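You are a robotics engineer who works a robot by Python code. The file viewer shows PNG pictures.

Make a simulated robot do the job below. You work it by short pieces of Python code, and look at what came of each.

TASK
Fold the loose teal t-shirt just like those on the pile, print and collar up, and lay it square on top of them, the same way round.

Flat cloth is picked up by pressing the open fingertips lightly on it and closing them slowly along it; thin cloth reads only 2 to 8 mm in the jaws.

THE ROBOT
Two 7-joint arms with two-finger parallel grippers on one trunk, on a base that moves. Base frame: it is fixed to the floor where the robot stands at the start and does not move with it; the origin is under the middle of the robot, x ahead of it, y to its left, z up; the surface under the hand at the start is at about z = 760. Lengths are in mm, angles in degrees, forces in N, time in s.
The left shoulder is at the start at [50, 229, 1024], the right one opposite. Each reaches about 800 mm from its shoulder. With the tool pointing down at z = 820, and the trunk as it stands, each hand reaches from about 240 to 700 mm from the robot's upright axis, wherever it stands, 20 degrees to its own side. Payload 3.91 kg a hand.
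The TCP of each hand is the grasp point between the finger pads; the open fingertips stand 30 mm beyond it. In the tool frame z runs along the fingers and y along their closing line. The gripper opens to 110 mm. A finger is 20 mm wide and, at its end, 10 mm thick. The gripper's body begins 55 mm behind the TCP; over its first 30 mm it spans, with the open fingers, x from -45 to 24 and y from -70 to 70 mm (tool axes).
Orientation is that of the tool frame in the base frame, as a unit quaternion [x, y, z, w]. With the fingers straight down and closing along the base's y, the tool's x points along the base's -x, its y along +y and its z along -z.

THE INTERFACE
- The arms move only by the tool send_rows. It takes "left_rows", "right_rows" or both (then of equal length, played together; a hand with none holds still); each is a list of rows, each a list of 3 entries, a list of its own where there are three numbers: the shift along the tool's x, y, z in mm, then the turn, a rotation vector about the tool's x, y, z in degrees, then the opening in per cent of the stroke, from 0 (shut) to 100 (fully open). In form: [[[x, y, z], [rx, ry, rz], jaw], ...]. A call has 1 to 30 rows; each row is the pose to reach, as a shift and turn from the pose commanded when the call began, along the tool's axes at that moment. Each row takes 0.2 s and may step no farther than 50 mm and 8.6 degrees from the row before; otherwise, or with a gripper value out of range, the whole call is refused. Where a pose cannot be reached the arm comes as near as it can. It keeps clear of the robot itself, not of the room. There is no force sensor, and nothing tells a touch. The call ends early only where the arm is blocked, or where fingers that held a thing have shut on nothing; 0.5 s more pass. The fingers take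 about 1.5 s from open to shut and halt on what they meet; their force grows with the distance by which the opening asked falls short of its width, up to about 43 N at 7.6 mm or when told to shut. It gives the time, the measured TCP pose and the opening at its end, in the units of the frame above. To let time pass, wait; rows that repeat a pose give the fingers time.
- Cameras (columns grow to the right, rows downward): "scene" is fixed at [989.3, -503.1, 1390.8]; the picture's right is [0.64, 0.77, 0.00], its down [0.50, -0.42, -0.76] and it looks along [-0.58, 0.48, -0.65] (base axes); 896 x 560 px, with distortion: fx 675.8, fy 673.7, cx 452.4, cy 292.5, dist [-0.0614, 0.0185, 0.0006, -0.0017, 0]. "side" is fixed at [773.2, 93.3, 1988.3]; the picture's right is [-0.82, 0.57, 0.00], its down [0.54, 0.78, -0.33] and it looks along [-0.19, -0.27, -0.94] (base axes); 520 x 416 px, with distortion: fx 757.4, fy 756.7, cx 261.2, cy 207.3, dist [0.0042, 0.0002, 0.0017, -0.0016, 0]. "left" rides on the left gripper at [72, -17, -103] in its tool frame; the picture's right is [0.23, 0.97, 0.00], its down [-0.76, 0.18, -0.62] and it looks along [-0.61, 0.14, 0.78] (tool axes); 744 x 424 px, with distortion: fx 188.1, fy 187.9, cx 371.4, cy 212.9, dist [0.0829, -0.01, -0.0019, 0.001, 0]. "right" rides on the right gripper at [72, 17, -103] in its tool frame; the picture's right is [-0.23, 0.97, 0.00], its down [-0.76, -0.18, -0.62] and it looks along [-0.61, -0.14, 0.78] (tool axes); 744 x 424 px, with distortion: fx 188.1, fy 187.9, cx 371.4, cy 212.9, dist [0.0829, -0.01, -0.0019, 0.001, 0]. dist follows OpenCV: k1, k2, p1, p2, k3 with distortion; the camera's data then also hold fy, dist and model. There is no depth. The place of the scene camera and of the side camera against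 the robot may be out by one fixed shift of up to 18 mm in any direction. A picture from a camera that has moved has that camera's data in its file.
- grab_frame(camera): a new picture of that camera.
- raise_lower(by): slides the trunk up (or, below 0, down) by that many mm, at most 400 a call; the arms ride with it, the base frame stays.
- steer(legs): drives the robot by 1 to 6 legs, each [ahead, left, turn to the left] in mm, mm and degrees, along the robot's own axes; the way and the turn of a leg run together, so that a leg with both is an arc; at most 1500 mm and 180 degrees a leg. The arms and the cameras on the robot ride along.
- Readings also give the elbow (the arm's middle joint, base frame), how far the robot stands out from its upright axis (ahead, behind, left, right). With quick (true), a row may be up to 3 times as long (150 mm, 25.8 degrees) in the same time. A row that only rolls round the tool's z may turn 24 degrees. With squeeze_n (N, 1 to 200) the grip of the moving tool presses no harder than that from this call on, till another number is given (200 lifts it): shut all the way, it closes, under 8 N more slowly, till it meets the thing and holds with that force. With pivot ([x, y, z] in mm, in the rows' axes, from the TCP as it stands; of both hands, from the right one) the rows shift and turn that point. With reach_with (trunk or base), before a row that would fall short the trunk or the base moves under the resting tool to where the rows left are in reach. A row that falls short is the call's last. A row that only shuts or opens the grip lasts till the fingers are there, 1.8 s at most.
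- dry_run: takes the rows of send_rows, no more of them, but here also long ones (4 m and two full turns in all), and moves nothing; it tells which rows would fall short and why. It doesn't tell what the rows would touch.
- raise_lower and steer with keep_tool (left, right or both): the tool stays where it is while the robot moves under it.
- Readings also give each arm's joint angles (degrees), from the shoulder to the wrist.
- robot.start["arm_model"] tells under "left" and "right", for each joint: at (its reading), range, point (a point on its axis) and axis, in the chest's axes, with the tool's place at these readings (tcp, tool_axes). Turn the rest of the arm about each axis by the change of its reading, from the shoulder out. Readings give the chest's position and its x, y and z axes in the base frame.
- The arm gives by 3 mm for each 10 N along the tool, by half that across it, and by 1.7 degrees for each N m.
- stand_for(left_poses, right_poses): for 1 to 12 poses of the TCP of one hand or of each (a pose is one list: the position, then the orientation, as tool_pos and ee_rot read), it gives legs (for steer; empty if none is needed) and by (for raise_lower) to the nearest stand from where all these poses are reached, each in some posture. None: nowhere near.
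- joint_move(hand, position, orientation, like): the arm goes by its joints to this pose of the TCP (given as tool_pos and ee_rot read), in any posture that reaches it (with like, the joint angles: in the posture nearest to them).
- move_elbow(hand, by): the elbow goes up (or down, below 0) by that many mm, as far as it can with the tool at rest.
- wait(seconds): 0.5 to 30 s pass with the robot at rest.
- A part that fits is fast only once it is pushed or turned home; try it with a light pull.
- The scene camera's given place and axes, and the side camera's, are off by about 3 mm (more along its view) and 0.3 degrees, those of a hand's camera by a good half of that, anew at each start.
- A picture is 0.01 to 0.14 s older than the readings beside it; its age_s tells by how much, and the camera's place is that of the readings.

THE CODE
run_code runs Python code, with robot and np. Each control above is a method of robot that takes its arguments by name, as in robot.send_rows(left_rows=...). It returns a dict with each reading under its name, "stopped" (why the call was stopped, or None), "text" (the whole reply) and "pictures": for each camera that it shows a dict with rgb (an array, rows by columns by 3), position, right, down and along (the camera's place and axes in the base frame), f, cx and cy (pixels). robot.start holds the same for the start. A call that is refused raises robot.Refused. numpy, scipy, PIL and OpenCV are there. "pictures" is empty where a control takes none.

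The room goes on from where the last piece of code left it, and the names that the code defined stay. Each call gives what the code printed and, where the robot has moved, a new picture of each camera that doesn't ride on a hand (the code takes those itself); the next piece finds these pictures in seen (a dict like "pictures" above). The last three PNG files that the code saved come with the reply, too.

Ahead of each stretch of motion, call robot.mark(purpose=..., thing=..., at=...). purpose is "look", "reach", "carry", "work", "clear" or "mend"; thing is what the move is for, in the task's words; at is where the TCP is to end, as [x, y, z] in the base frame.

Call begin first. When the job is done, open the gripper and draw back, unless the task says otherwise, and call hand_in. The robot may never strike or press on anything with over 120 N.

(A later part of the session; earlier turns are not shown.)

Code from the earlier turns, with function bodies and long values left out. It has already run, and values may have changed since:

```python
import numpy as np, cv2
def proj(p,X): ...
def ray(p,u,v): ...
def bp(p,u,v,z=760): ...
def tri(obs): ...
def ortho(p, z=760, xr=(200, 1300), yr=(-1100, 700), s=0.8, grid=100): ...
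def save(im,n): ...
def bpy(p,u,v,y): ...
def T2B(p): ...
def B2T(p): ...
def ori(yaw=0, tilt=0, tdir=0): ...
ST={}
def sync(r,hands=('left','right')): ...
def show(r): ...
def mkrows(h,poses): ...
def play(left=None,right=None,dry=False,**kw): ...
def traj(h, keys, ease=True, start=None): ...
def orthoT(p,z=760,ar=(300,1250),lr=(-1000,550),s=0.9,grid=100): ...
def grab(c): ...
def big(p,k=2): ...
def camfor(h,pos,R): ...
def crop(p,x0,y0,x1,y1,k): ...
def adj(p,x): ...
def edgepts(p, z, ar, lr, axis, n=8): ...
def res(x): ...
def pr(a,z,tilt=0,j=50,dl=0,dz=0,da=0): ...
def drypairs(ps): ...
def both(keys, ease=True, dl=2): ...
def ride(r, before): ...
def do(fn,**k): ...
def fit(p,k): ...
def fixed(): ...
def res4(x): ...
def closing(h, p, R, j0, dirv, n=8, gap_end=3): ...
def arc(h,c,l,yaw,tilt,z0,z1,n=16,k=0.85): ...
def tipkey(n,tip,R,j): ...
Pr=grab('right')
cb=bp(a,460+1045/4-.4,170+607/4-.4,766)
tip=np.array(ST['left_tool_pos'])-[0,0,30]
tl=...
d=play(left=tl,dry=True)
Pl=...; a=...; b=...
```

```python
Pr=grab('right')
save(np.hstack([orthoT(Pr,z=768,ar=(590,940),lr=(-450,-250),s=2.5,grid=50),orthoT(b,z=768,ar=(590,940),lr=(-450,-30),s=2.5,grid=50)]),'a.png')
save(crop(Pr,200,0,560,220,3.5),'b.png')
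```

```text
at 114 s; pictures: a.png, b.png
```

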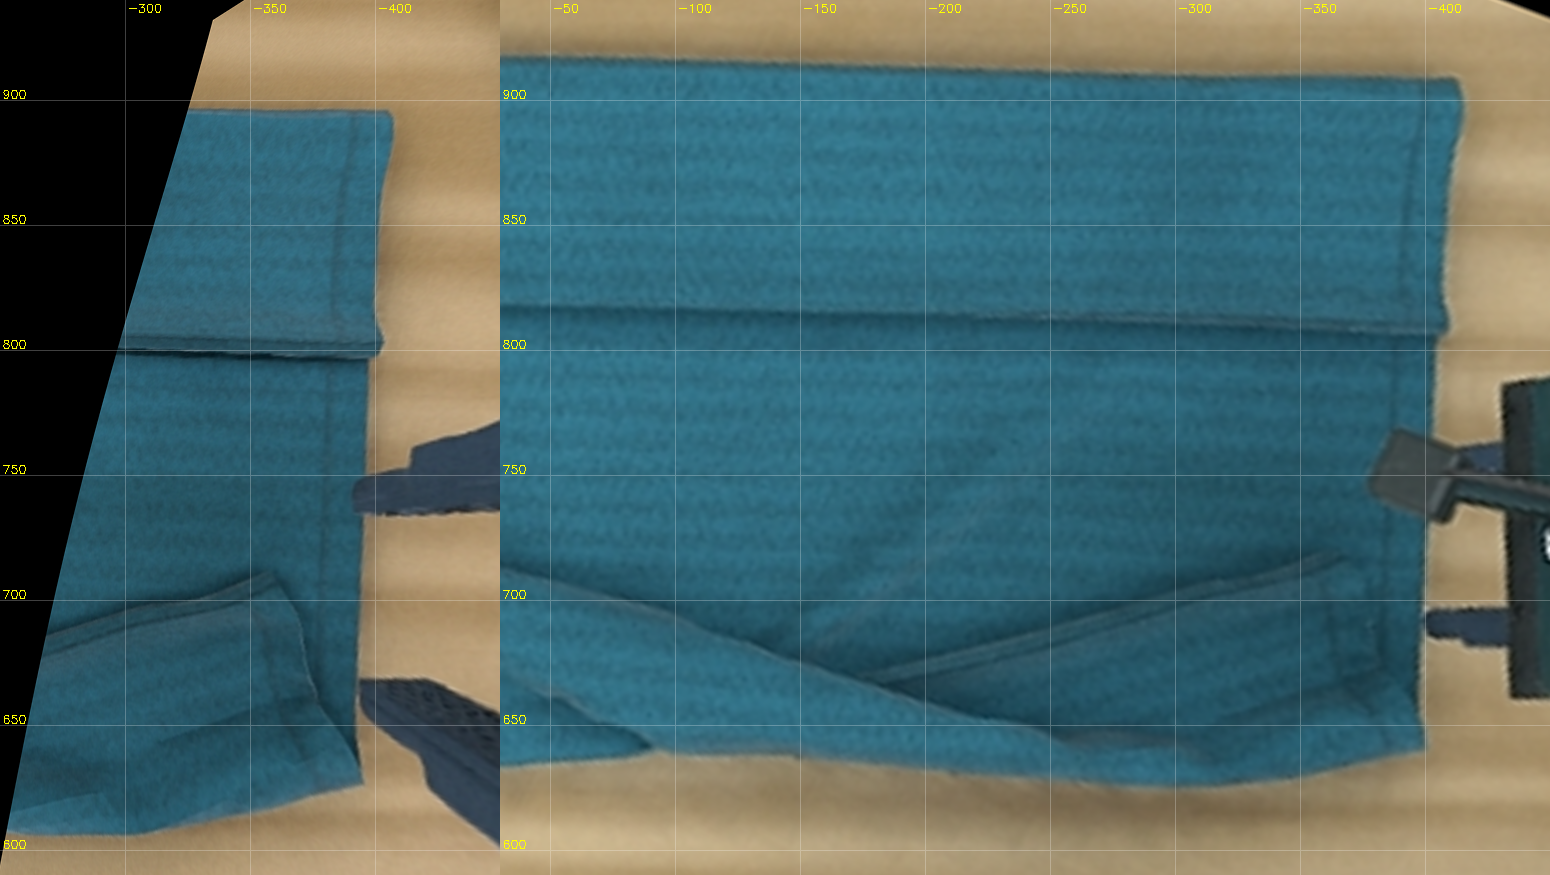

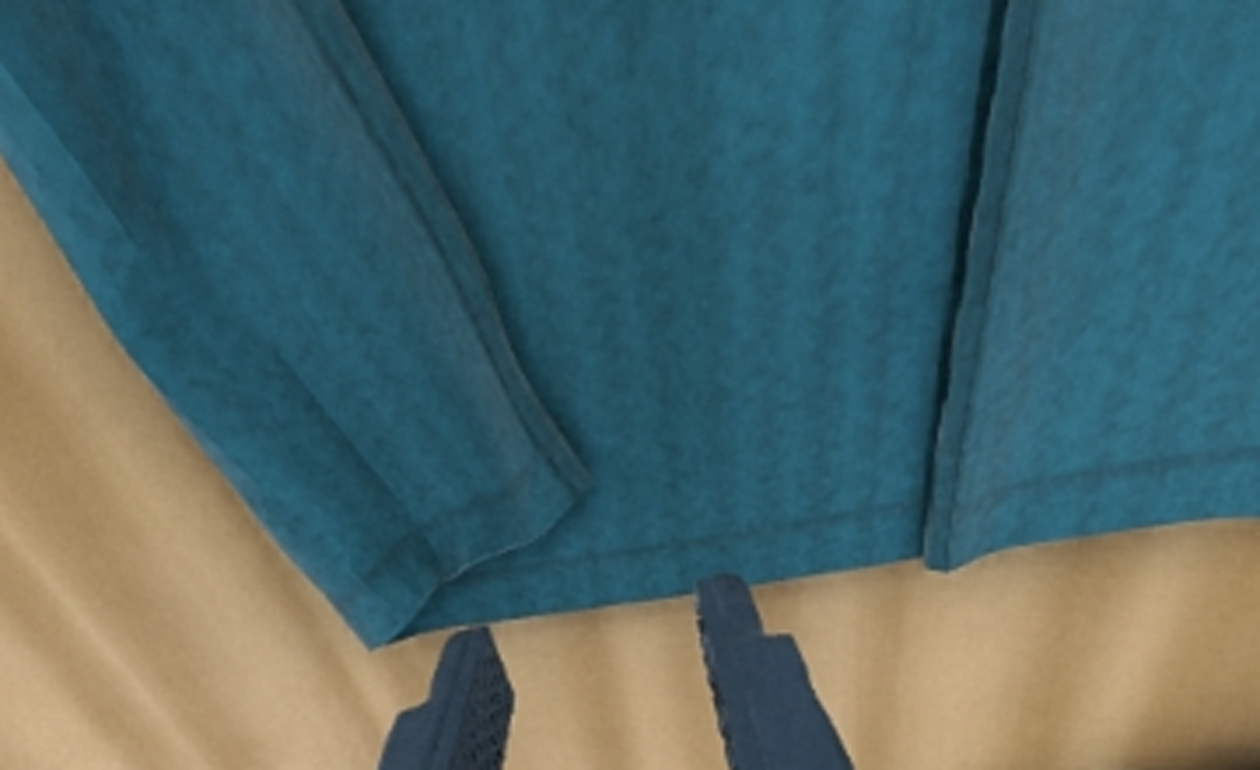

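```python
robot.mark(purpose='mend',thing='hem corner of the second side flap',at=T2B([683,-386,801]).round().tolist())
p=[697,-343,795]
tr=traj('right',[(4,[698,-346,822],ori(-90),29),(8,p,ori(-90),28)])+closing('right',p,ori(-90),28,[-1,0,0],n=7)
r=play(right=tr)
if r['right_finger_gap']>1.5:
    tr=traj('right',[tipkey(4,[676,-365,795],ori(-90),0),tipkey(8,[677,-388,795],ori(-90,-4,0),0),tipkey(13,[684,-386,771],ori(-90,-10,0),0)])
    tl=traj('left',[tipkey(6,[786,153,806],ori(90,-6,0),0),tipkey(13,[795,152,786],ori(90,-6,0),0)])
    r=play(left=tl,right=tr)
Pl=grab('left');a,b=fixed()
save(big(Pl),'a.png');save(crop(a,540,290,860,520,4),'c.png')
save(np.vstack([orthoT(p,z=768,ar=(560,1000),lr=(-500,350),s=1.5,grid=50) for p in(a,b)]),'b.png')
```

```text
right max step 15.3 1.4
t 118.2 stopped None
left T [792.7 153.4 817.6] cmd [793.1 153.  817.8] gap 1.9 dR 0.3 q [94.9, 22.7, -110.3, 39.1, -71.4, 87.9, -75.5] elb [ 519.  210. 1042.]
right T [ 682.5 -342.5  794.8] cmd [ 683.1 -343.   795. ] gap 3.2 dR 0.2 q [105.3, 38.9, -119.8, 89.9, -77.4, 70.4, -44.7] elb [ 469. -531. 1081.]
base [159.9, -140.1, -7.9] chest [158.2, -141.6, 1023.9]
right max step 12.8 1.6
left max step 4.7 0.0
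t 121.2 stopped None
left T [798.2 152.  815.4] cmd [798.1 152.  815.8] gap 1.9 dR 0.3 q [94.0, 20.8, -109.9, 35.4, -71.5, 88.4, -77.1] elb [ 523.  200. 1038.]
right T [ 688.7 -385.3  799.9] cmd [ 689.2 -386.   800.5] gap 3.2 dR 0.2 q [103.7, 38.3, -119.8, 77.9, -68.9, 80.4, -57.4] elb [ 472. -530. 1075.]
base [159.9, -140.1, -7.9] chest [158.2, -141.6, 1023.9]
at 121 s; pictures: scene, side, a.png, c.png, b.png
```

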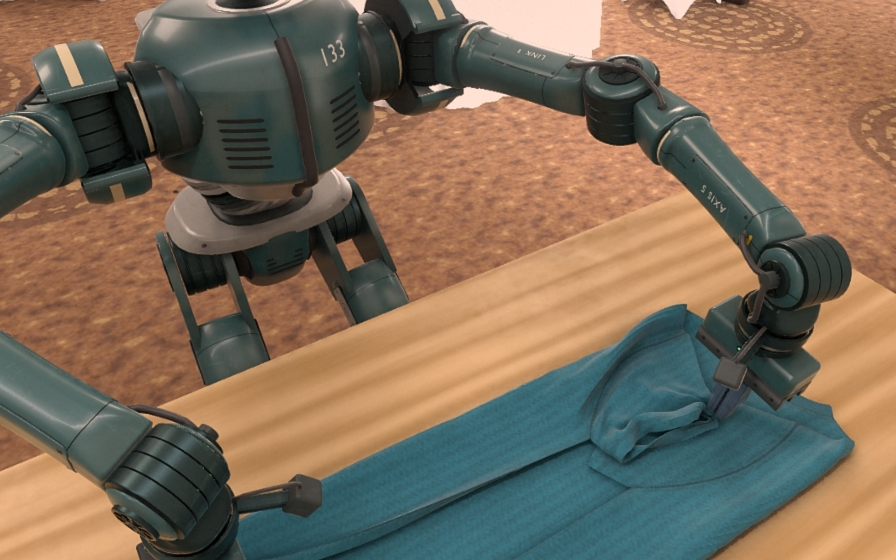

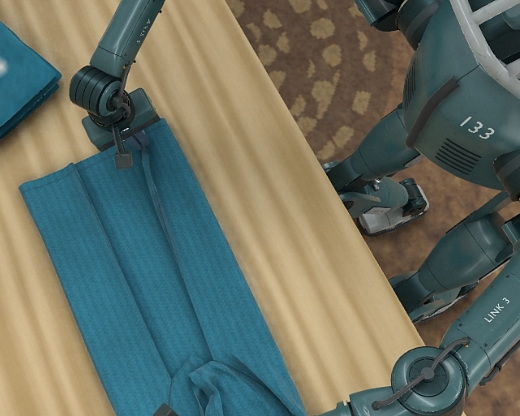

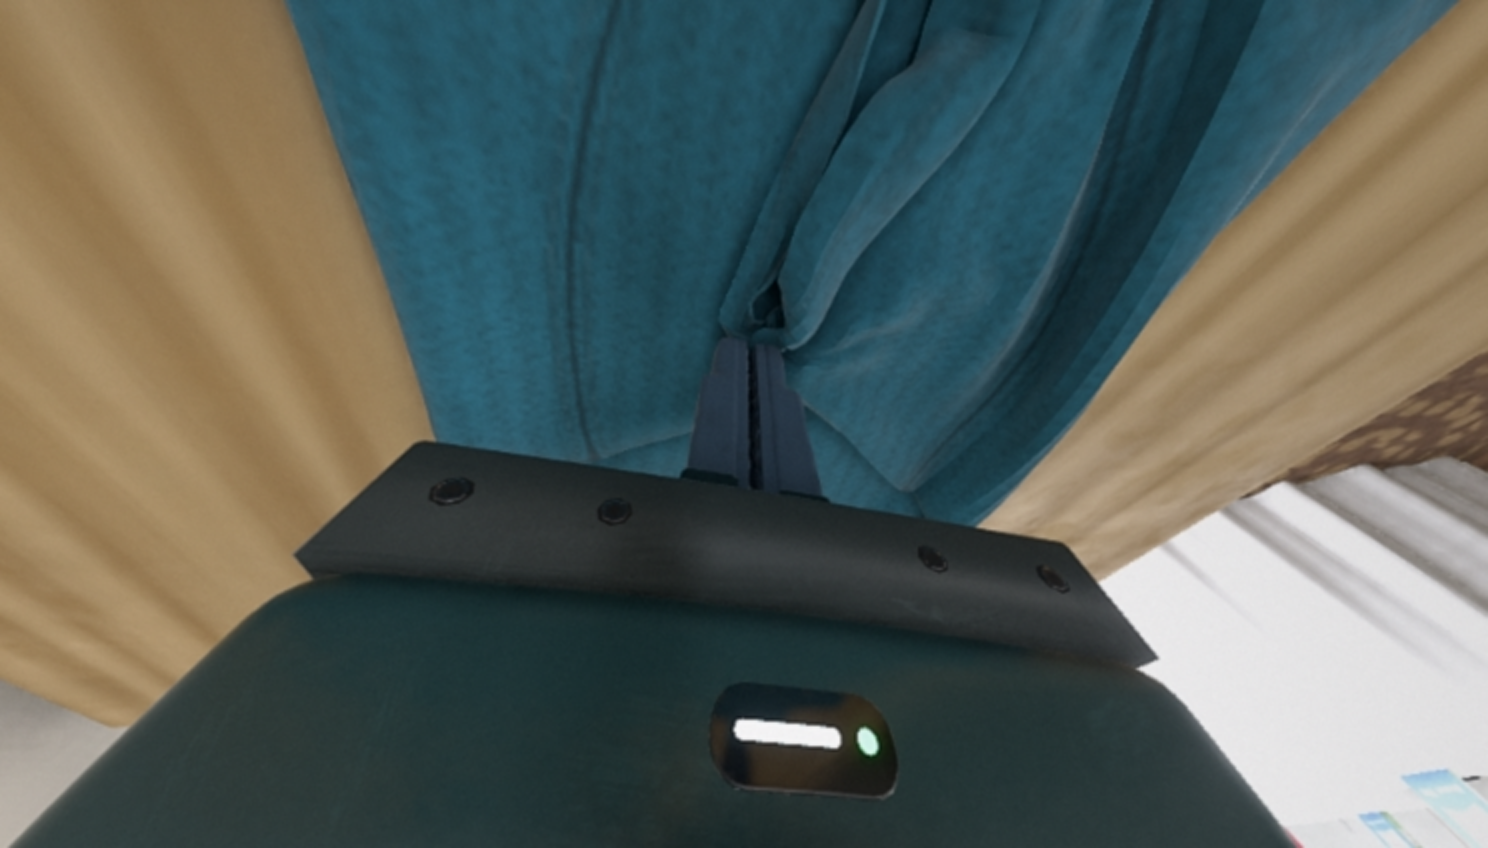

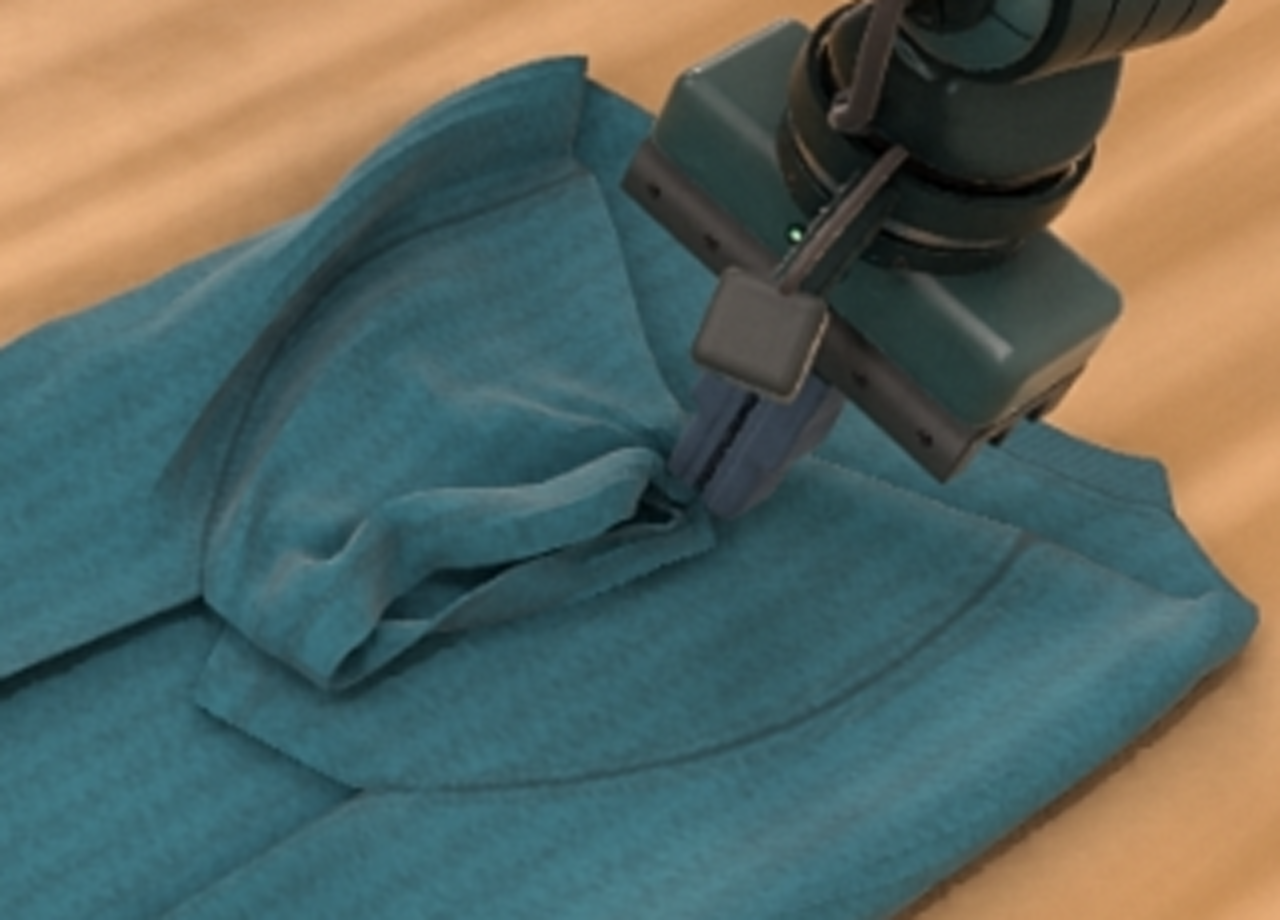

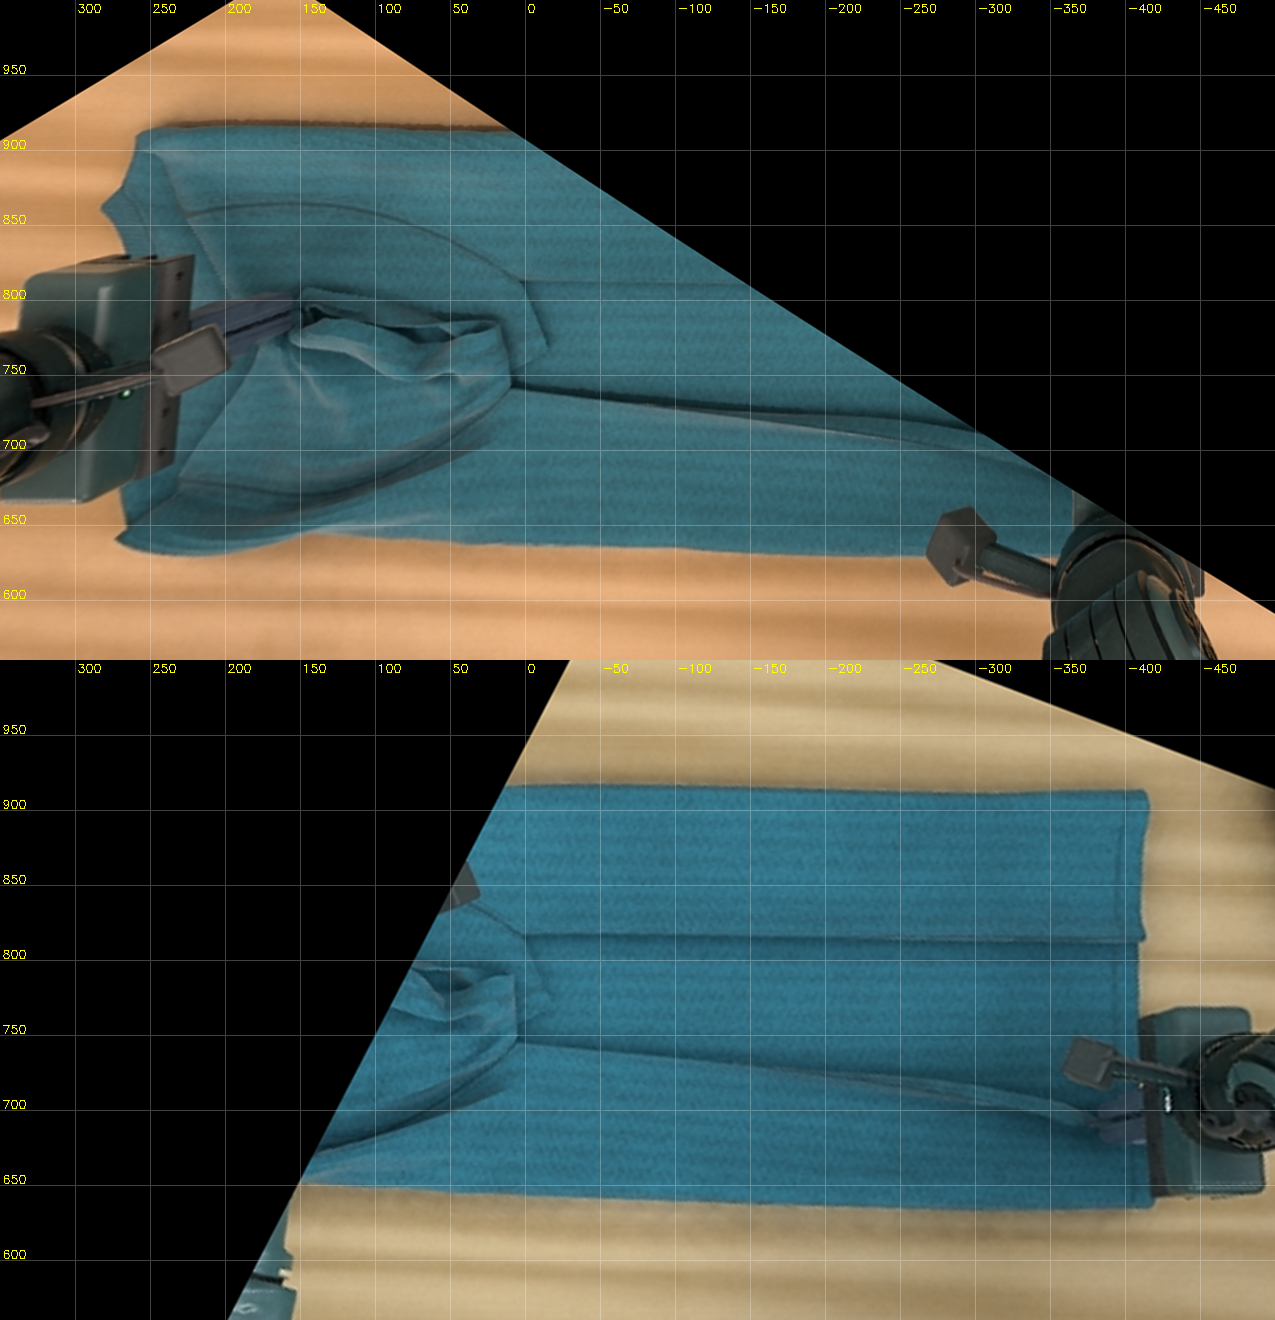

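```python
tl=traj('left',[tipkey(6,[774,146,790],ori(90,-8,0),0)])
tr=traj('right',[tipkey(6,[682,-377,771],ori(-90,-10,0),0)])
r=play(left=tl,right=tr)
Pl=grab('left');a,b=fixed()
save(big(Pl),'a.png');save(crop(a,540,270,860,500,4),'c.png')
save(np.vstack([orthoT(p,z=768,ar=(560,1000),lr=(-500,350),s=1.5,grid=50) for p in(a,b)]),'b.png')
```

```text
left max step 5.1 0.5
right max step 2.2 0.0
t 122.7 stopped None
left T [778.5 145.6 818.8] cmd [778.2 146.  819.7] gap 1.9 dR 0.2 q [96.8, 24.4, -113.0, 44.8, -68.7, 87.9, -72.5] elb [ 516.  218. 1050.]
right T [ 687.1 -377.2  800.7] cmd [ 687.2 -377.   800.5] gap 3.2 dR 0.2 q [103.7, 37.8, -119.5, 78.3, -68.6, 80.4, -56.5] elb [ 474. -527. 1075.]
base [159.9, -140.2, -7.9] chest [158.3, -141.7, 1023.6]
at 123 s; pictures: scene, side, a.png, c.png, b.png
```

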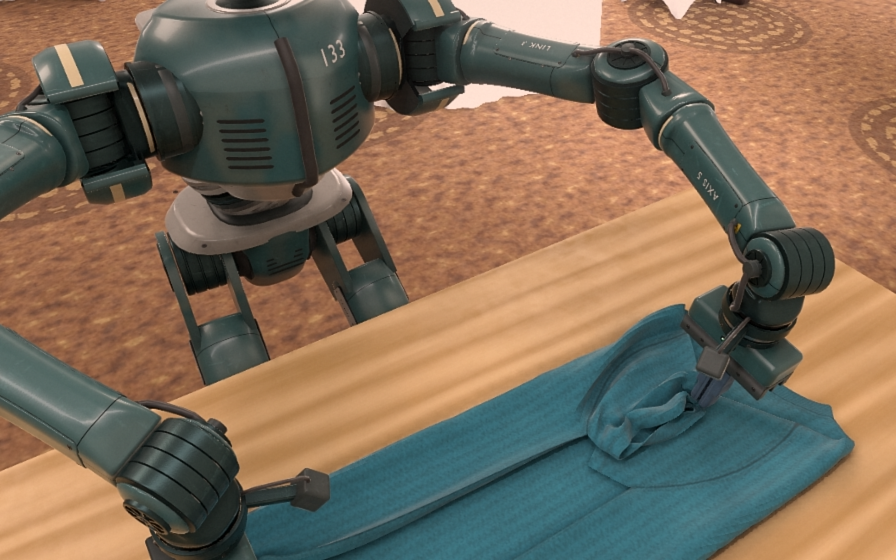

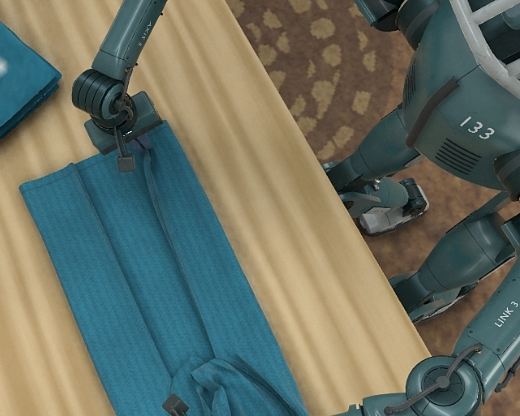

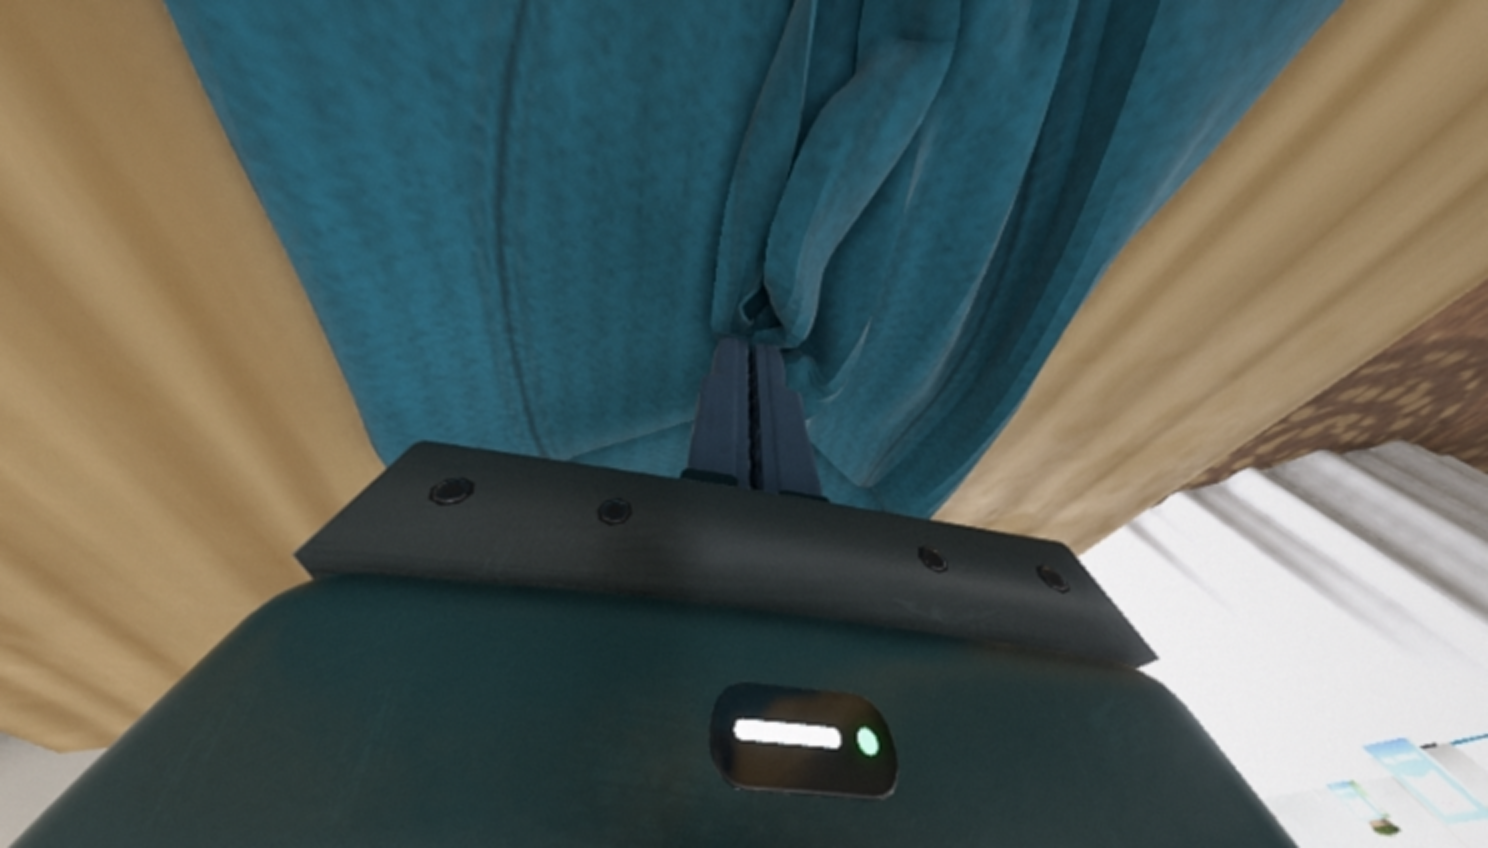

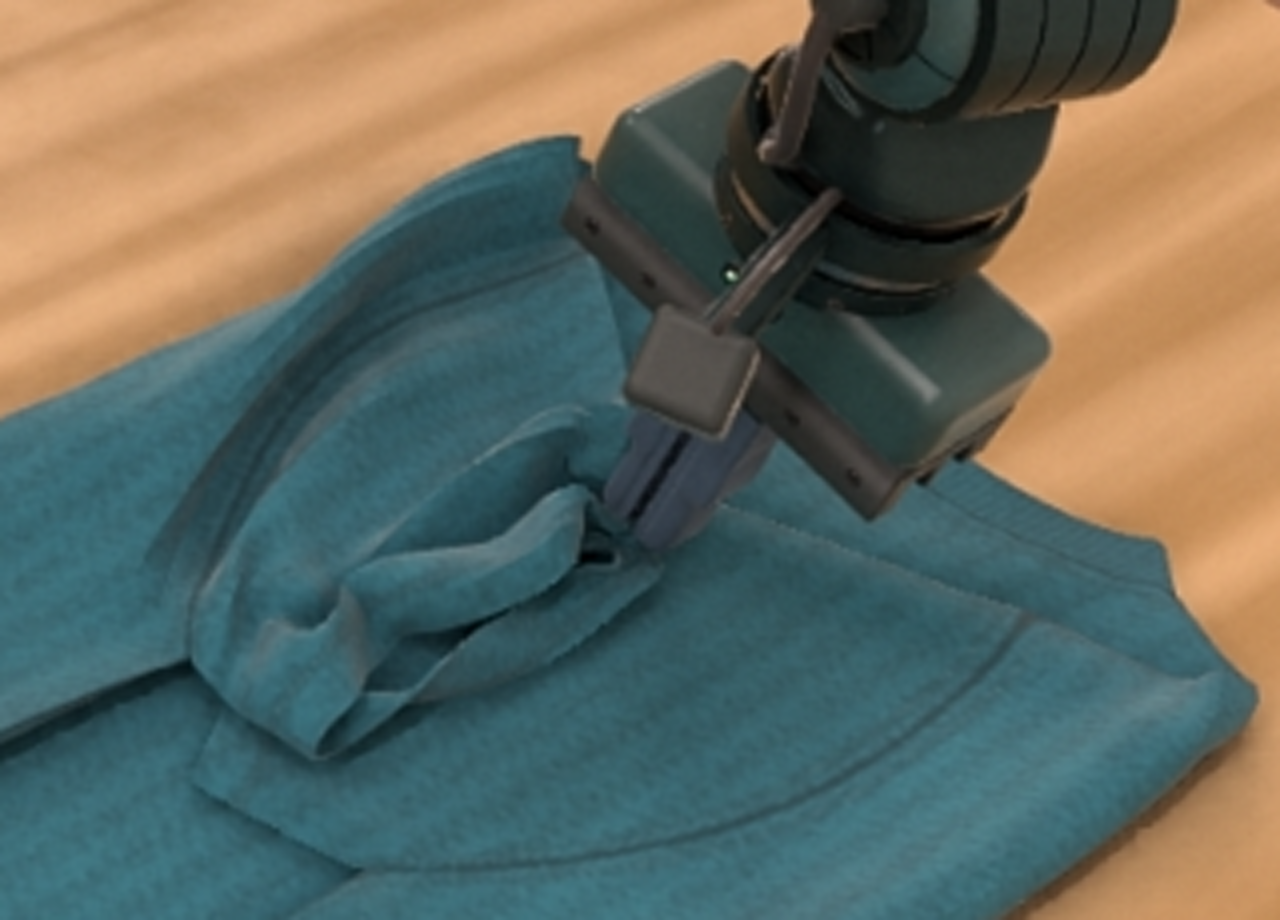

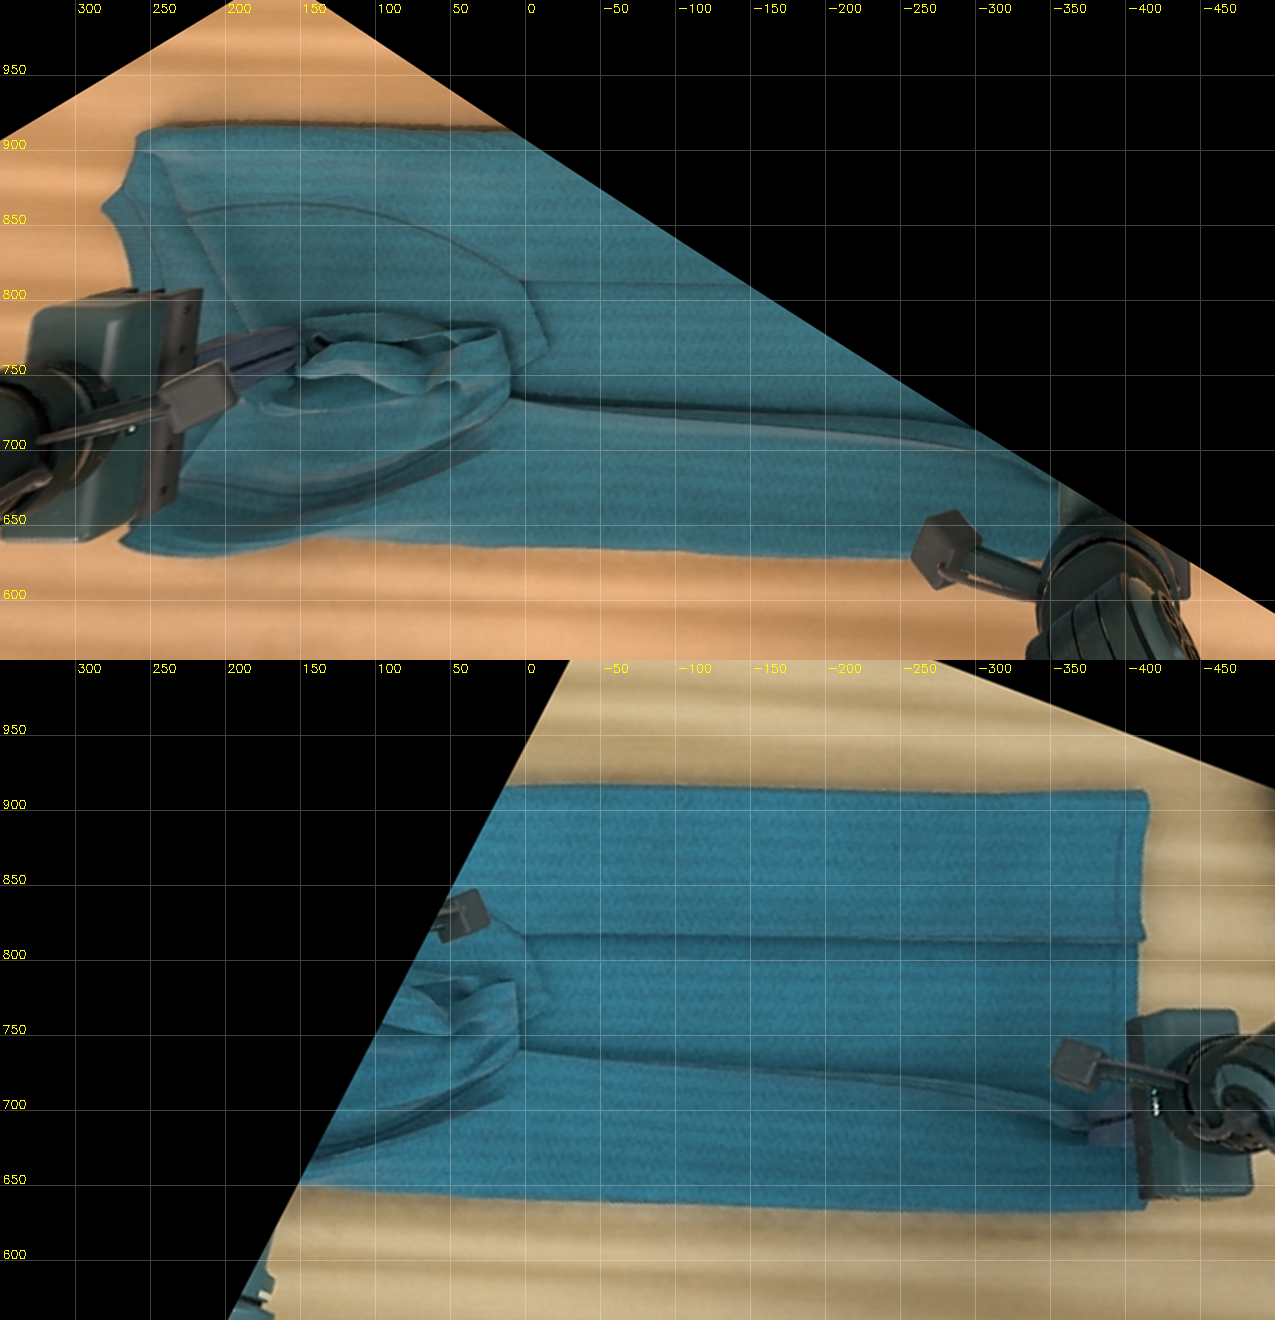

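```python
robot.mark(purpose='mend',thing='shoulder end of the second side fold',at=T2B([668,200,880]).round().tolist())
tl=traj('left',[tipkey(4,[796,151,786],ori(90,-6,0),0),tipkey(8,[812,151,789],ori(90,-3,0),30),tipkey(11,[806,154,835],ori(90,0,0),34),(19,[675,195,885],ori(90),36)])
tr=traj('right',[(4,[687.2,-377,800.5],ori(-90,-10,0),0),(8,[704,-377,803],ori(-90,-8,0),30),(12,[708,-380,850],ori(-90,-4,0),36),(19,[700,-385,880],ori(-90,0,0),40)])
r=play(left=tl,right=tr)
Pl=grab('left');a,b=fixed()
save(big(Pl),'a.png');save(crop(a,540,270,860,500,4),'c.png')
save(np.vstack([orthoT(p,z=768,ar=(560,1000),lr=(-500,350),s=1.5,grid=50) for p in(a,b)]),'b.png')
```

```text
left max step 24.6 1.3
right max step 15.4 1.1
t 127.0 stopped None
left T [675.7 195.6 885. ] cmd [675. 195. 885.] gap 39.4 dR 0.1 q [114.6, 52.8, -115.8, 89.9, -75.4, 84.4, -56.6] elb [ 415.  343. 1099.]
right T [ 700.1 -385.   880.5] cmd [ 700. -385.  880.] gap 41.9 dR 0.1 q [113.6, 42.1, -117.7, 84.2, -71.4, 80.9, -54.0] elb [ 449. -545. 1111.]
base [159.9, -140.1, -7.9] chest [158.4, -141.6, 1022.9]
at 127 s; pictures: scene, side, a.png, c.png, b.png
```

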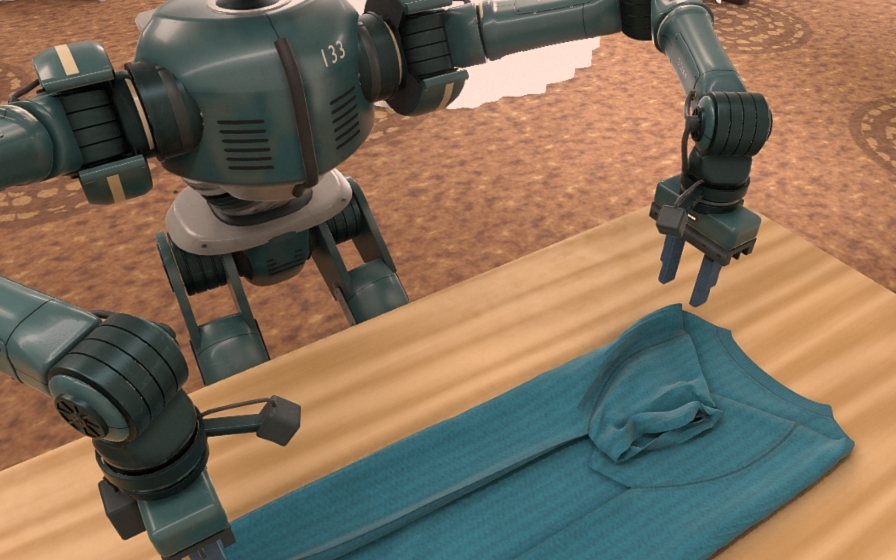

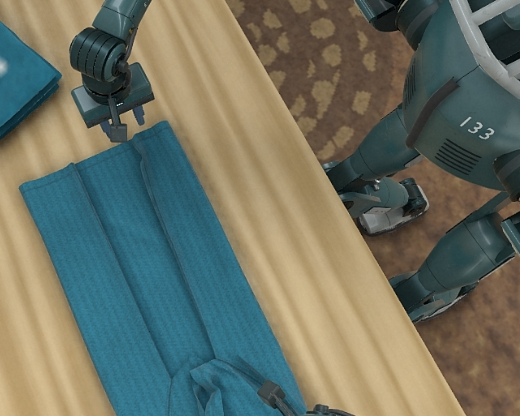

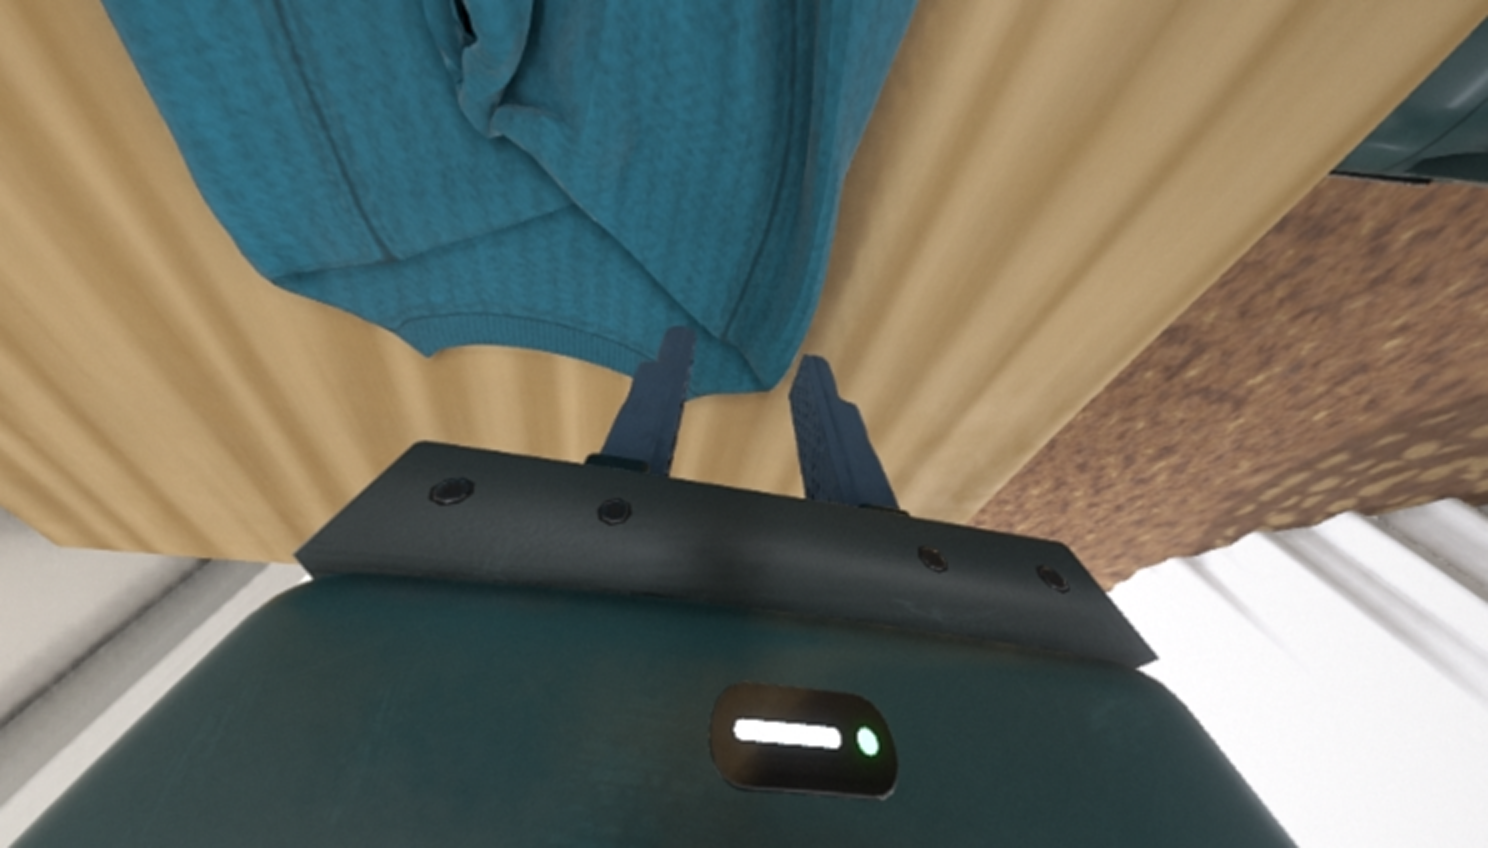

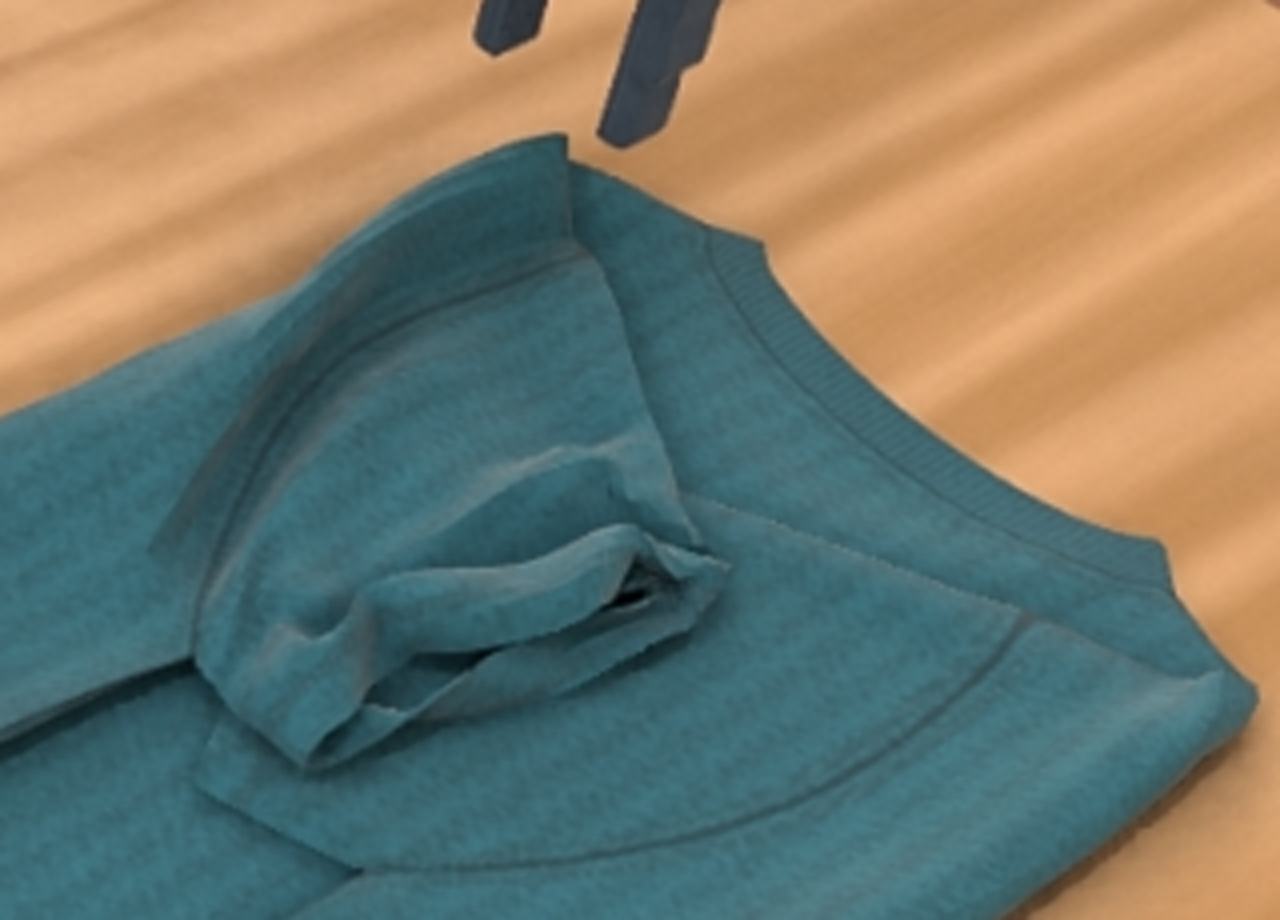

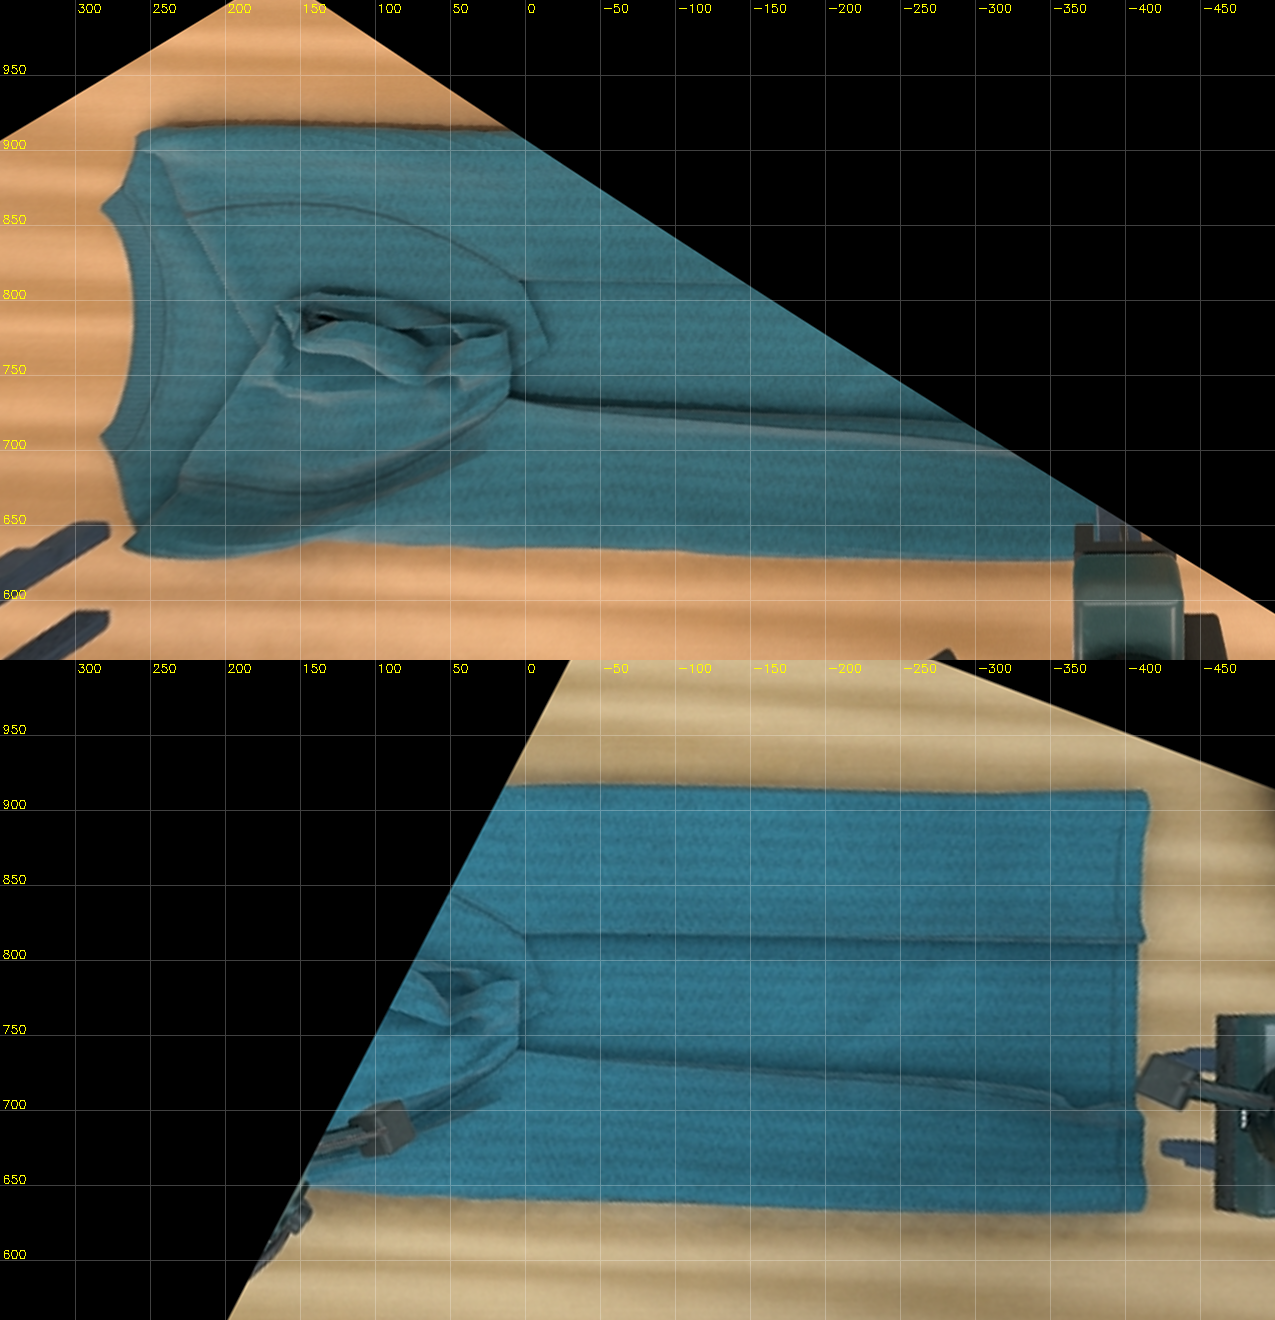

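```python
pts={'corner':((567,135),(772,389)),'shpt':((582,252),(727,338)),'sleeveend':((730,565),(490,133)),'collar_near':((763,242),(686,400)),'collar_far':((1163,541),(430,357)),'Nsh':((1030,615),(397,259)),'Ncorner':((1257,690),(272,283)),'cuffhi':((632,525),(502,92))}
for k,(s_,l_) in pts.items():
    X,e=tri([(a,540+s_[0]/4-.4,270+s_[1]/4-.4),(Pl,l_[0]/2-.25,l_[1]/2-.25)]);print(k,B2T(X).round(),e)
save(np.hstack([orthoT(Pl,z=z,ar=(600,930),lr=(60,310),s=2.6,grid=50) for z in(768,)]+[orthoT(a,z=790,ar=(600,930),lr=(0,310),s=2.6,grid=50)]),'b.png')
# crest: scene silhouette against the left camera's outline
for s_,l_ in [((430,180),[(815,300),(825,260),(832,225)]),((340,250),[(832,225),(840,190),(846,170)])]:
    for q in l_:
        X,e=tri([(a,540+s_[0]/4-.4,270+s_[1]/4-.4),(Pl,q[0]/2-.25,q[1]/2-.25)]);print(s_,q,B2T(X).round(),e)
```

```text
corner [647. 250. 784.] [1.8, 1.8]
shpt [680. 228. 768.] [0.5, 0.5]
sleeveend [799. 159. 776.] [1.5, 1.5]
collar_near [701. 296. 752.] [3.4, 3.4]
collar_far [861. 288. 764.] [0.3, 0.3]
Nsh [857. 226. 768.] [0.4, 0.4]
Ncorner [912. 251. 777.] [1.1, 1.1]
cuffhi [781. 139. 790.] [3.3, 3.3]
(430, 180) (815, 300) [643. 186. 794.] [2.3, 2.3]
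(430, 180) (825, 260) [655. 164. 816.] [6.2, 6.2]
(430, 180) (832, 225) [662. 150. 830.] [8.3, 8.3]
(340, 250) (832, 225) [642. 154. 777.] [0.4, 0.4]
(340, 250) (840, 190) [650. 140. 793.] [2.9, 2.9]
(340, 250) (846, 170) [653. 133. 800.] [4.4, 4.4]
at 127 s; pictures: b.png
```

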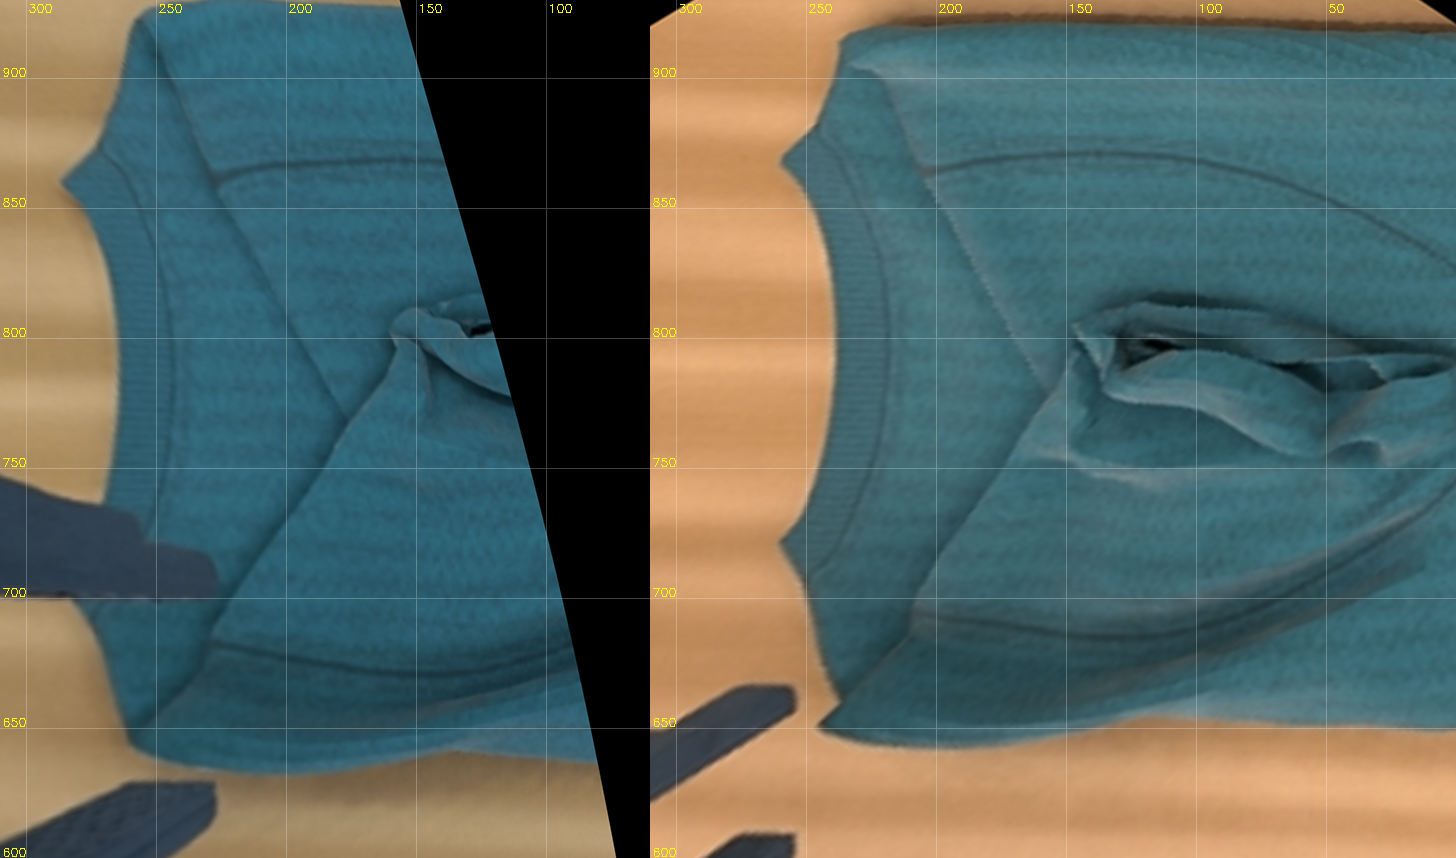

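```python
robot.mark(purpose='mend',thing='shoulder end of the second side fold',at=T2B([630,165,798]).round().tolist())
tl=traj('left',[tipkey(5,[648,167,808],ori(90),35),tipkey(8,[648,165,777],ori(90),34)])
tl+=[(T2B([648,165,807-0.3*k]),ori(90),j) for k,j in enumerate([27,20,13,6,0],1)]
r=play(left=tl)
tl=traj('left',[tipkey(8,[638,165,774],ori(90,35,0),0)])
d=play(left=tl,dry=True)
if 'every row' in d['text']: r=play(left=tl)
Pl=grab('left');a,b=fixed()
save(big(Pl),'a.png');save(crop(a,500,250,860,500,3.5),'c.png')
```

```text
left max step 16.2 0.0
t 130.8 stopped None
left T [648.1 165.1 805. ] cmd [648.  165.  805.5] gap 3.5 dR 0.2 q [107.0, 53.4, -117.9, 99.1, -82.2, 74.7, -47.5] elb [ 421.  346. 1072.]
right T [ 700.  -385.   880.3] cmd [ 700. -385.  880.] gap 41.9 dR 0.1 q [113.6, 42.1, -117.7, 84.2, -71.4, 80.9, -54.0] elb [ 449. -545. 1111.]
base [159.9, -140.2, -7.9] chest [158.3, -141.7, 1022.9]
left max step 5.2 6.4
every row is in reach
t 132.8 stopped None
left T [621.  164.9 798.1] cmd [620.8 165.  798.6] gap 3.5 dR 0.3 q [105.4, 71.3, -122.5, 128.9, -132.3, 57.6, -17.6] elb [ 342.  396. 1044.]
right T [ 700.  -385.   880.3] cmd [ 700. -385.  880.] gap 41.9 dR 0.1 q [113.6, 42.1, -117.7, 84.2, -71.4, 80.9, -54.0] elb [ 449. -545. 1111.]
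base [159.9, -140.1, -7.9] chest [158.2, -141.6, 1023.2]
at 133 s; pictures: scene, side, a.png, c.png
```

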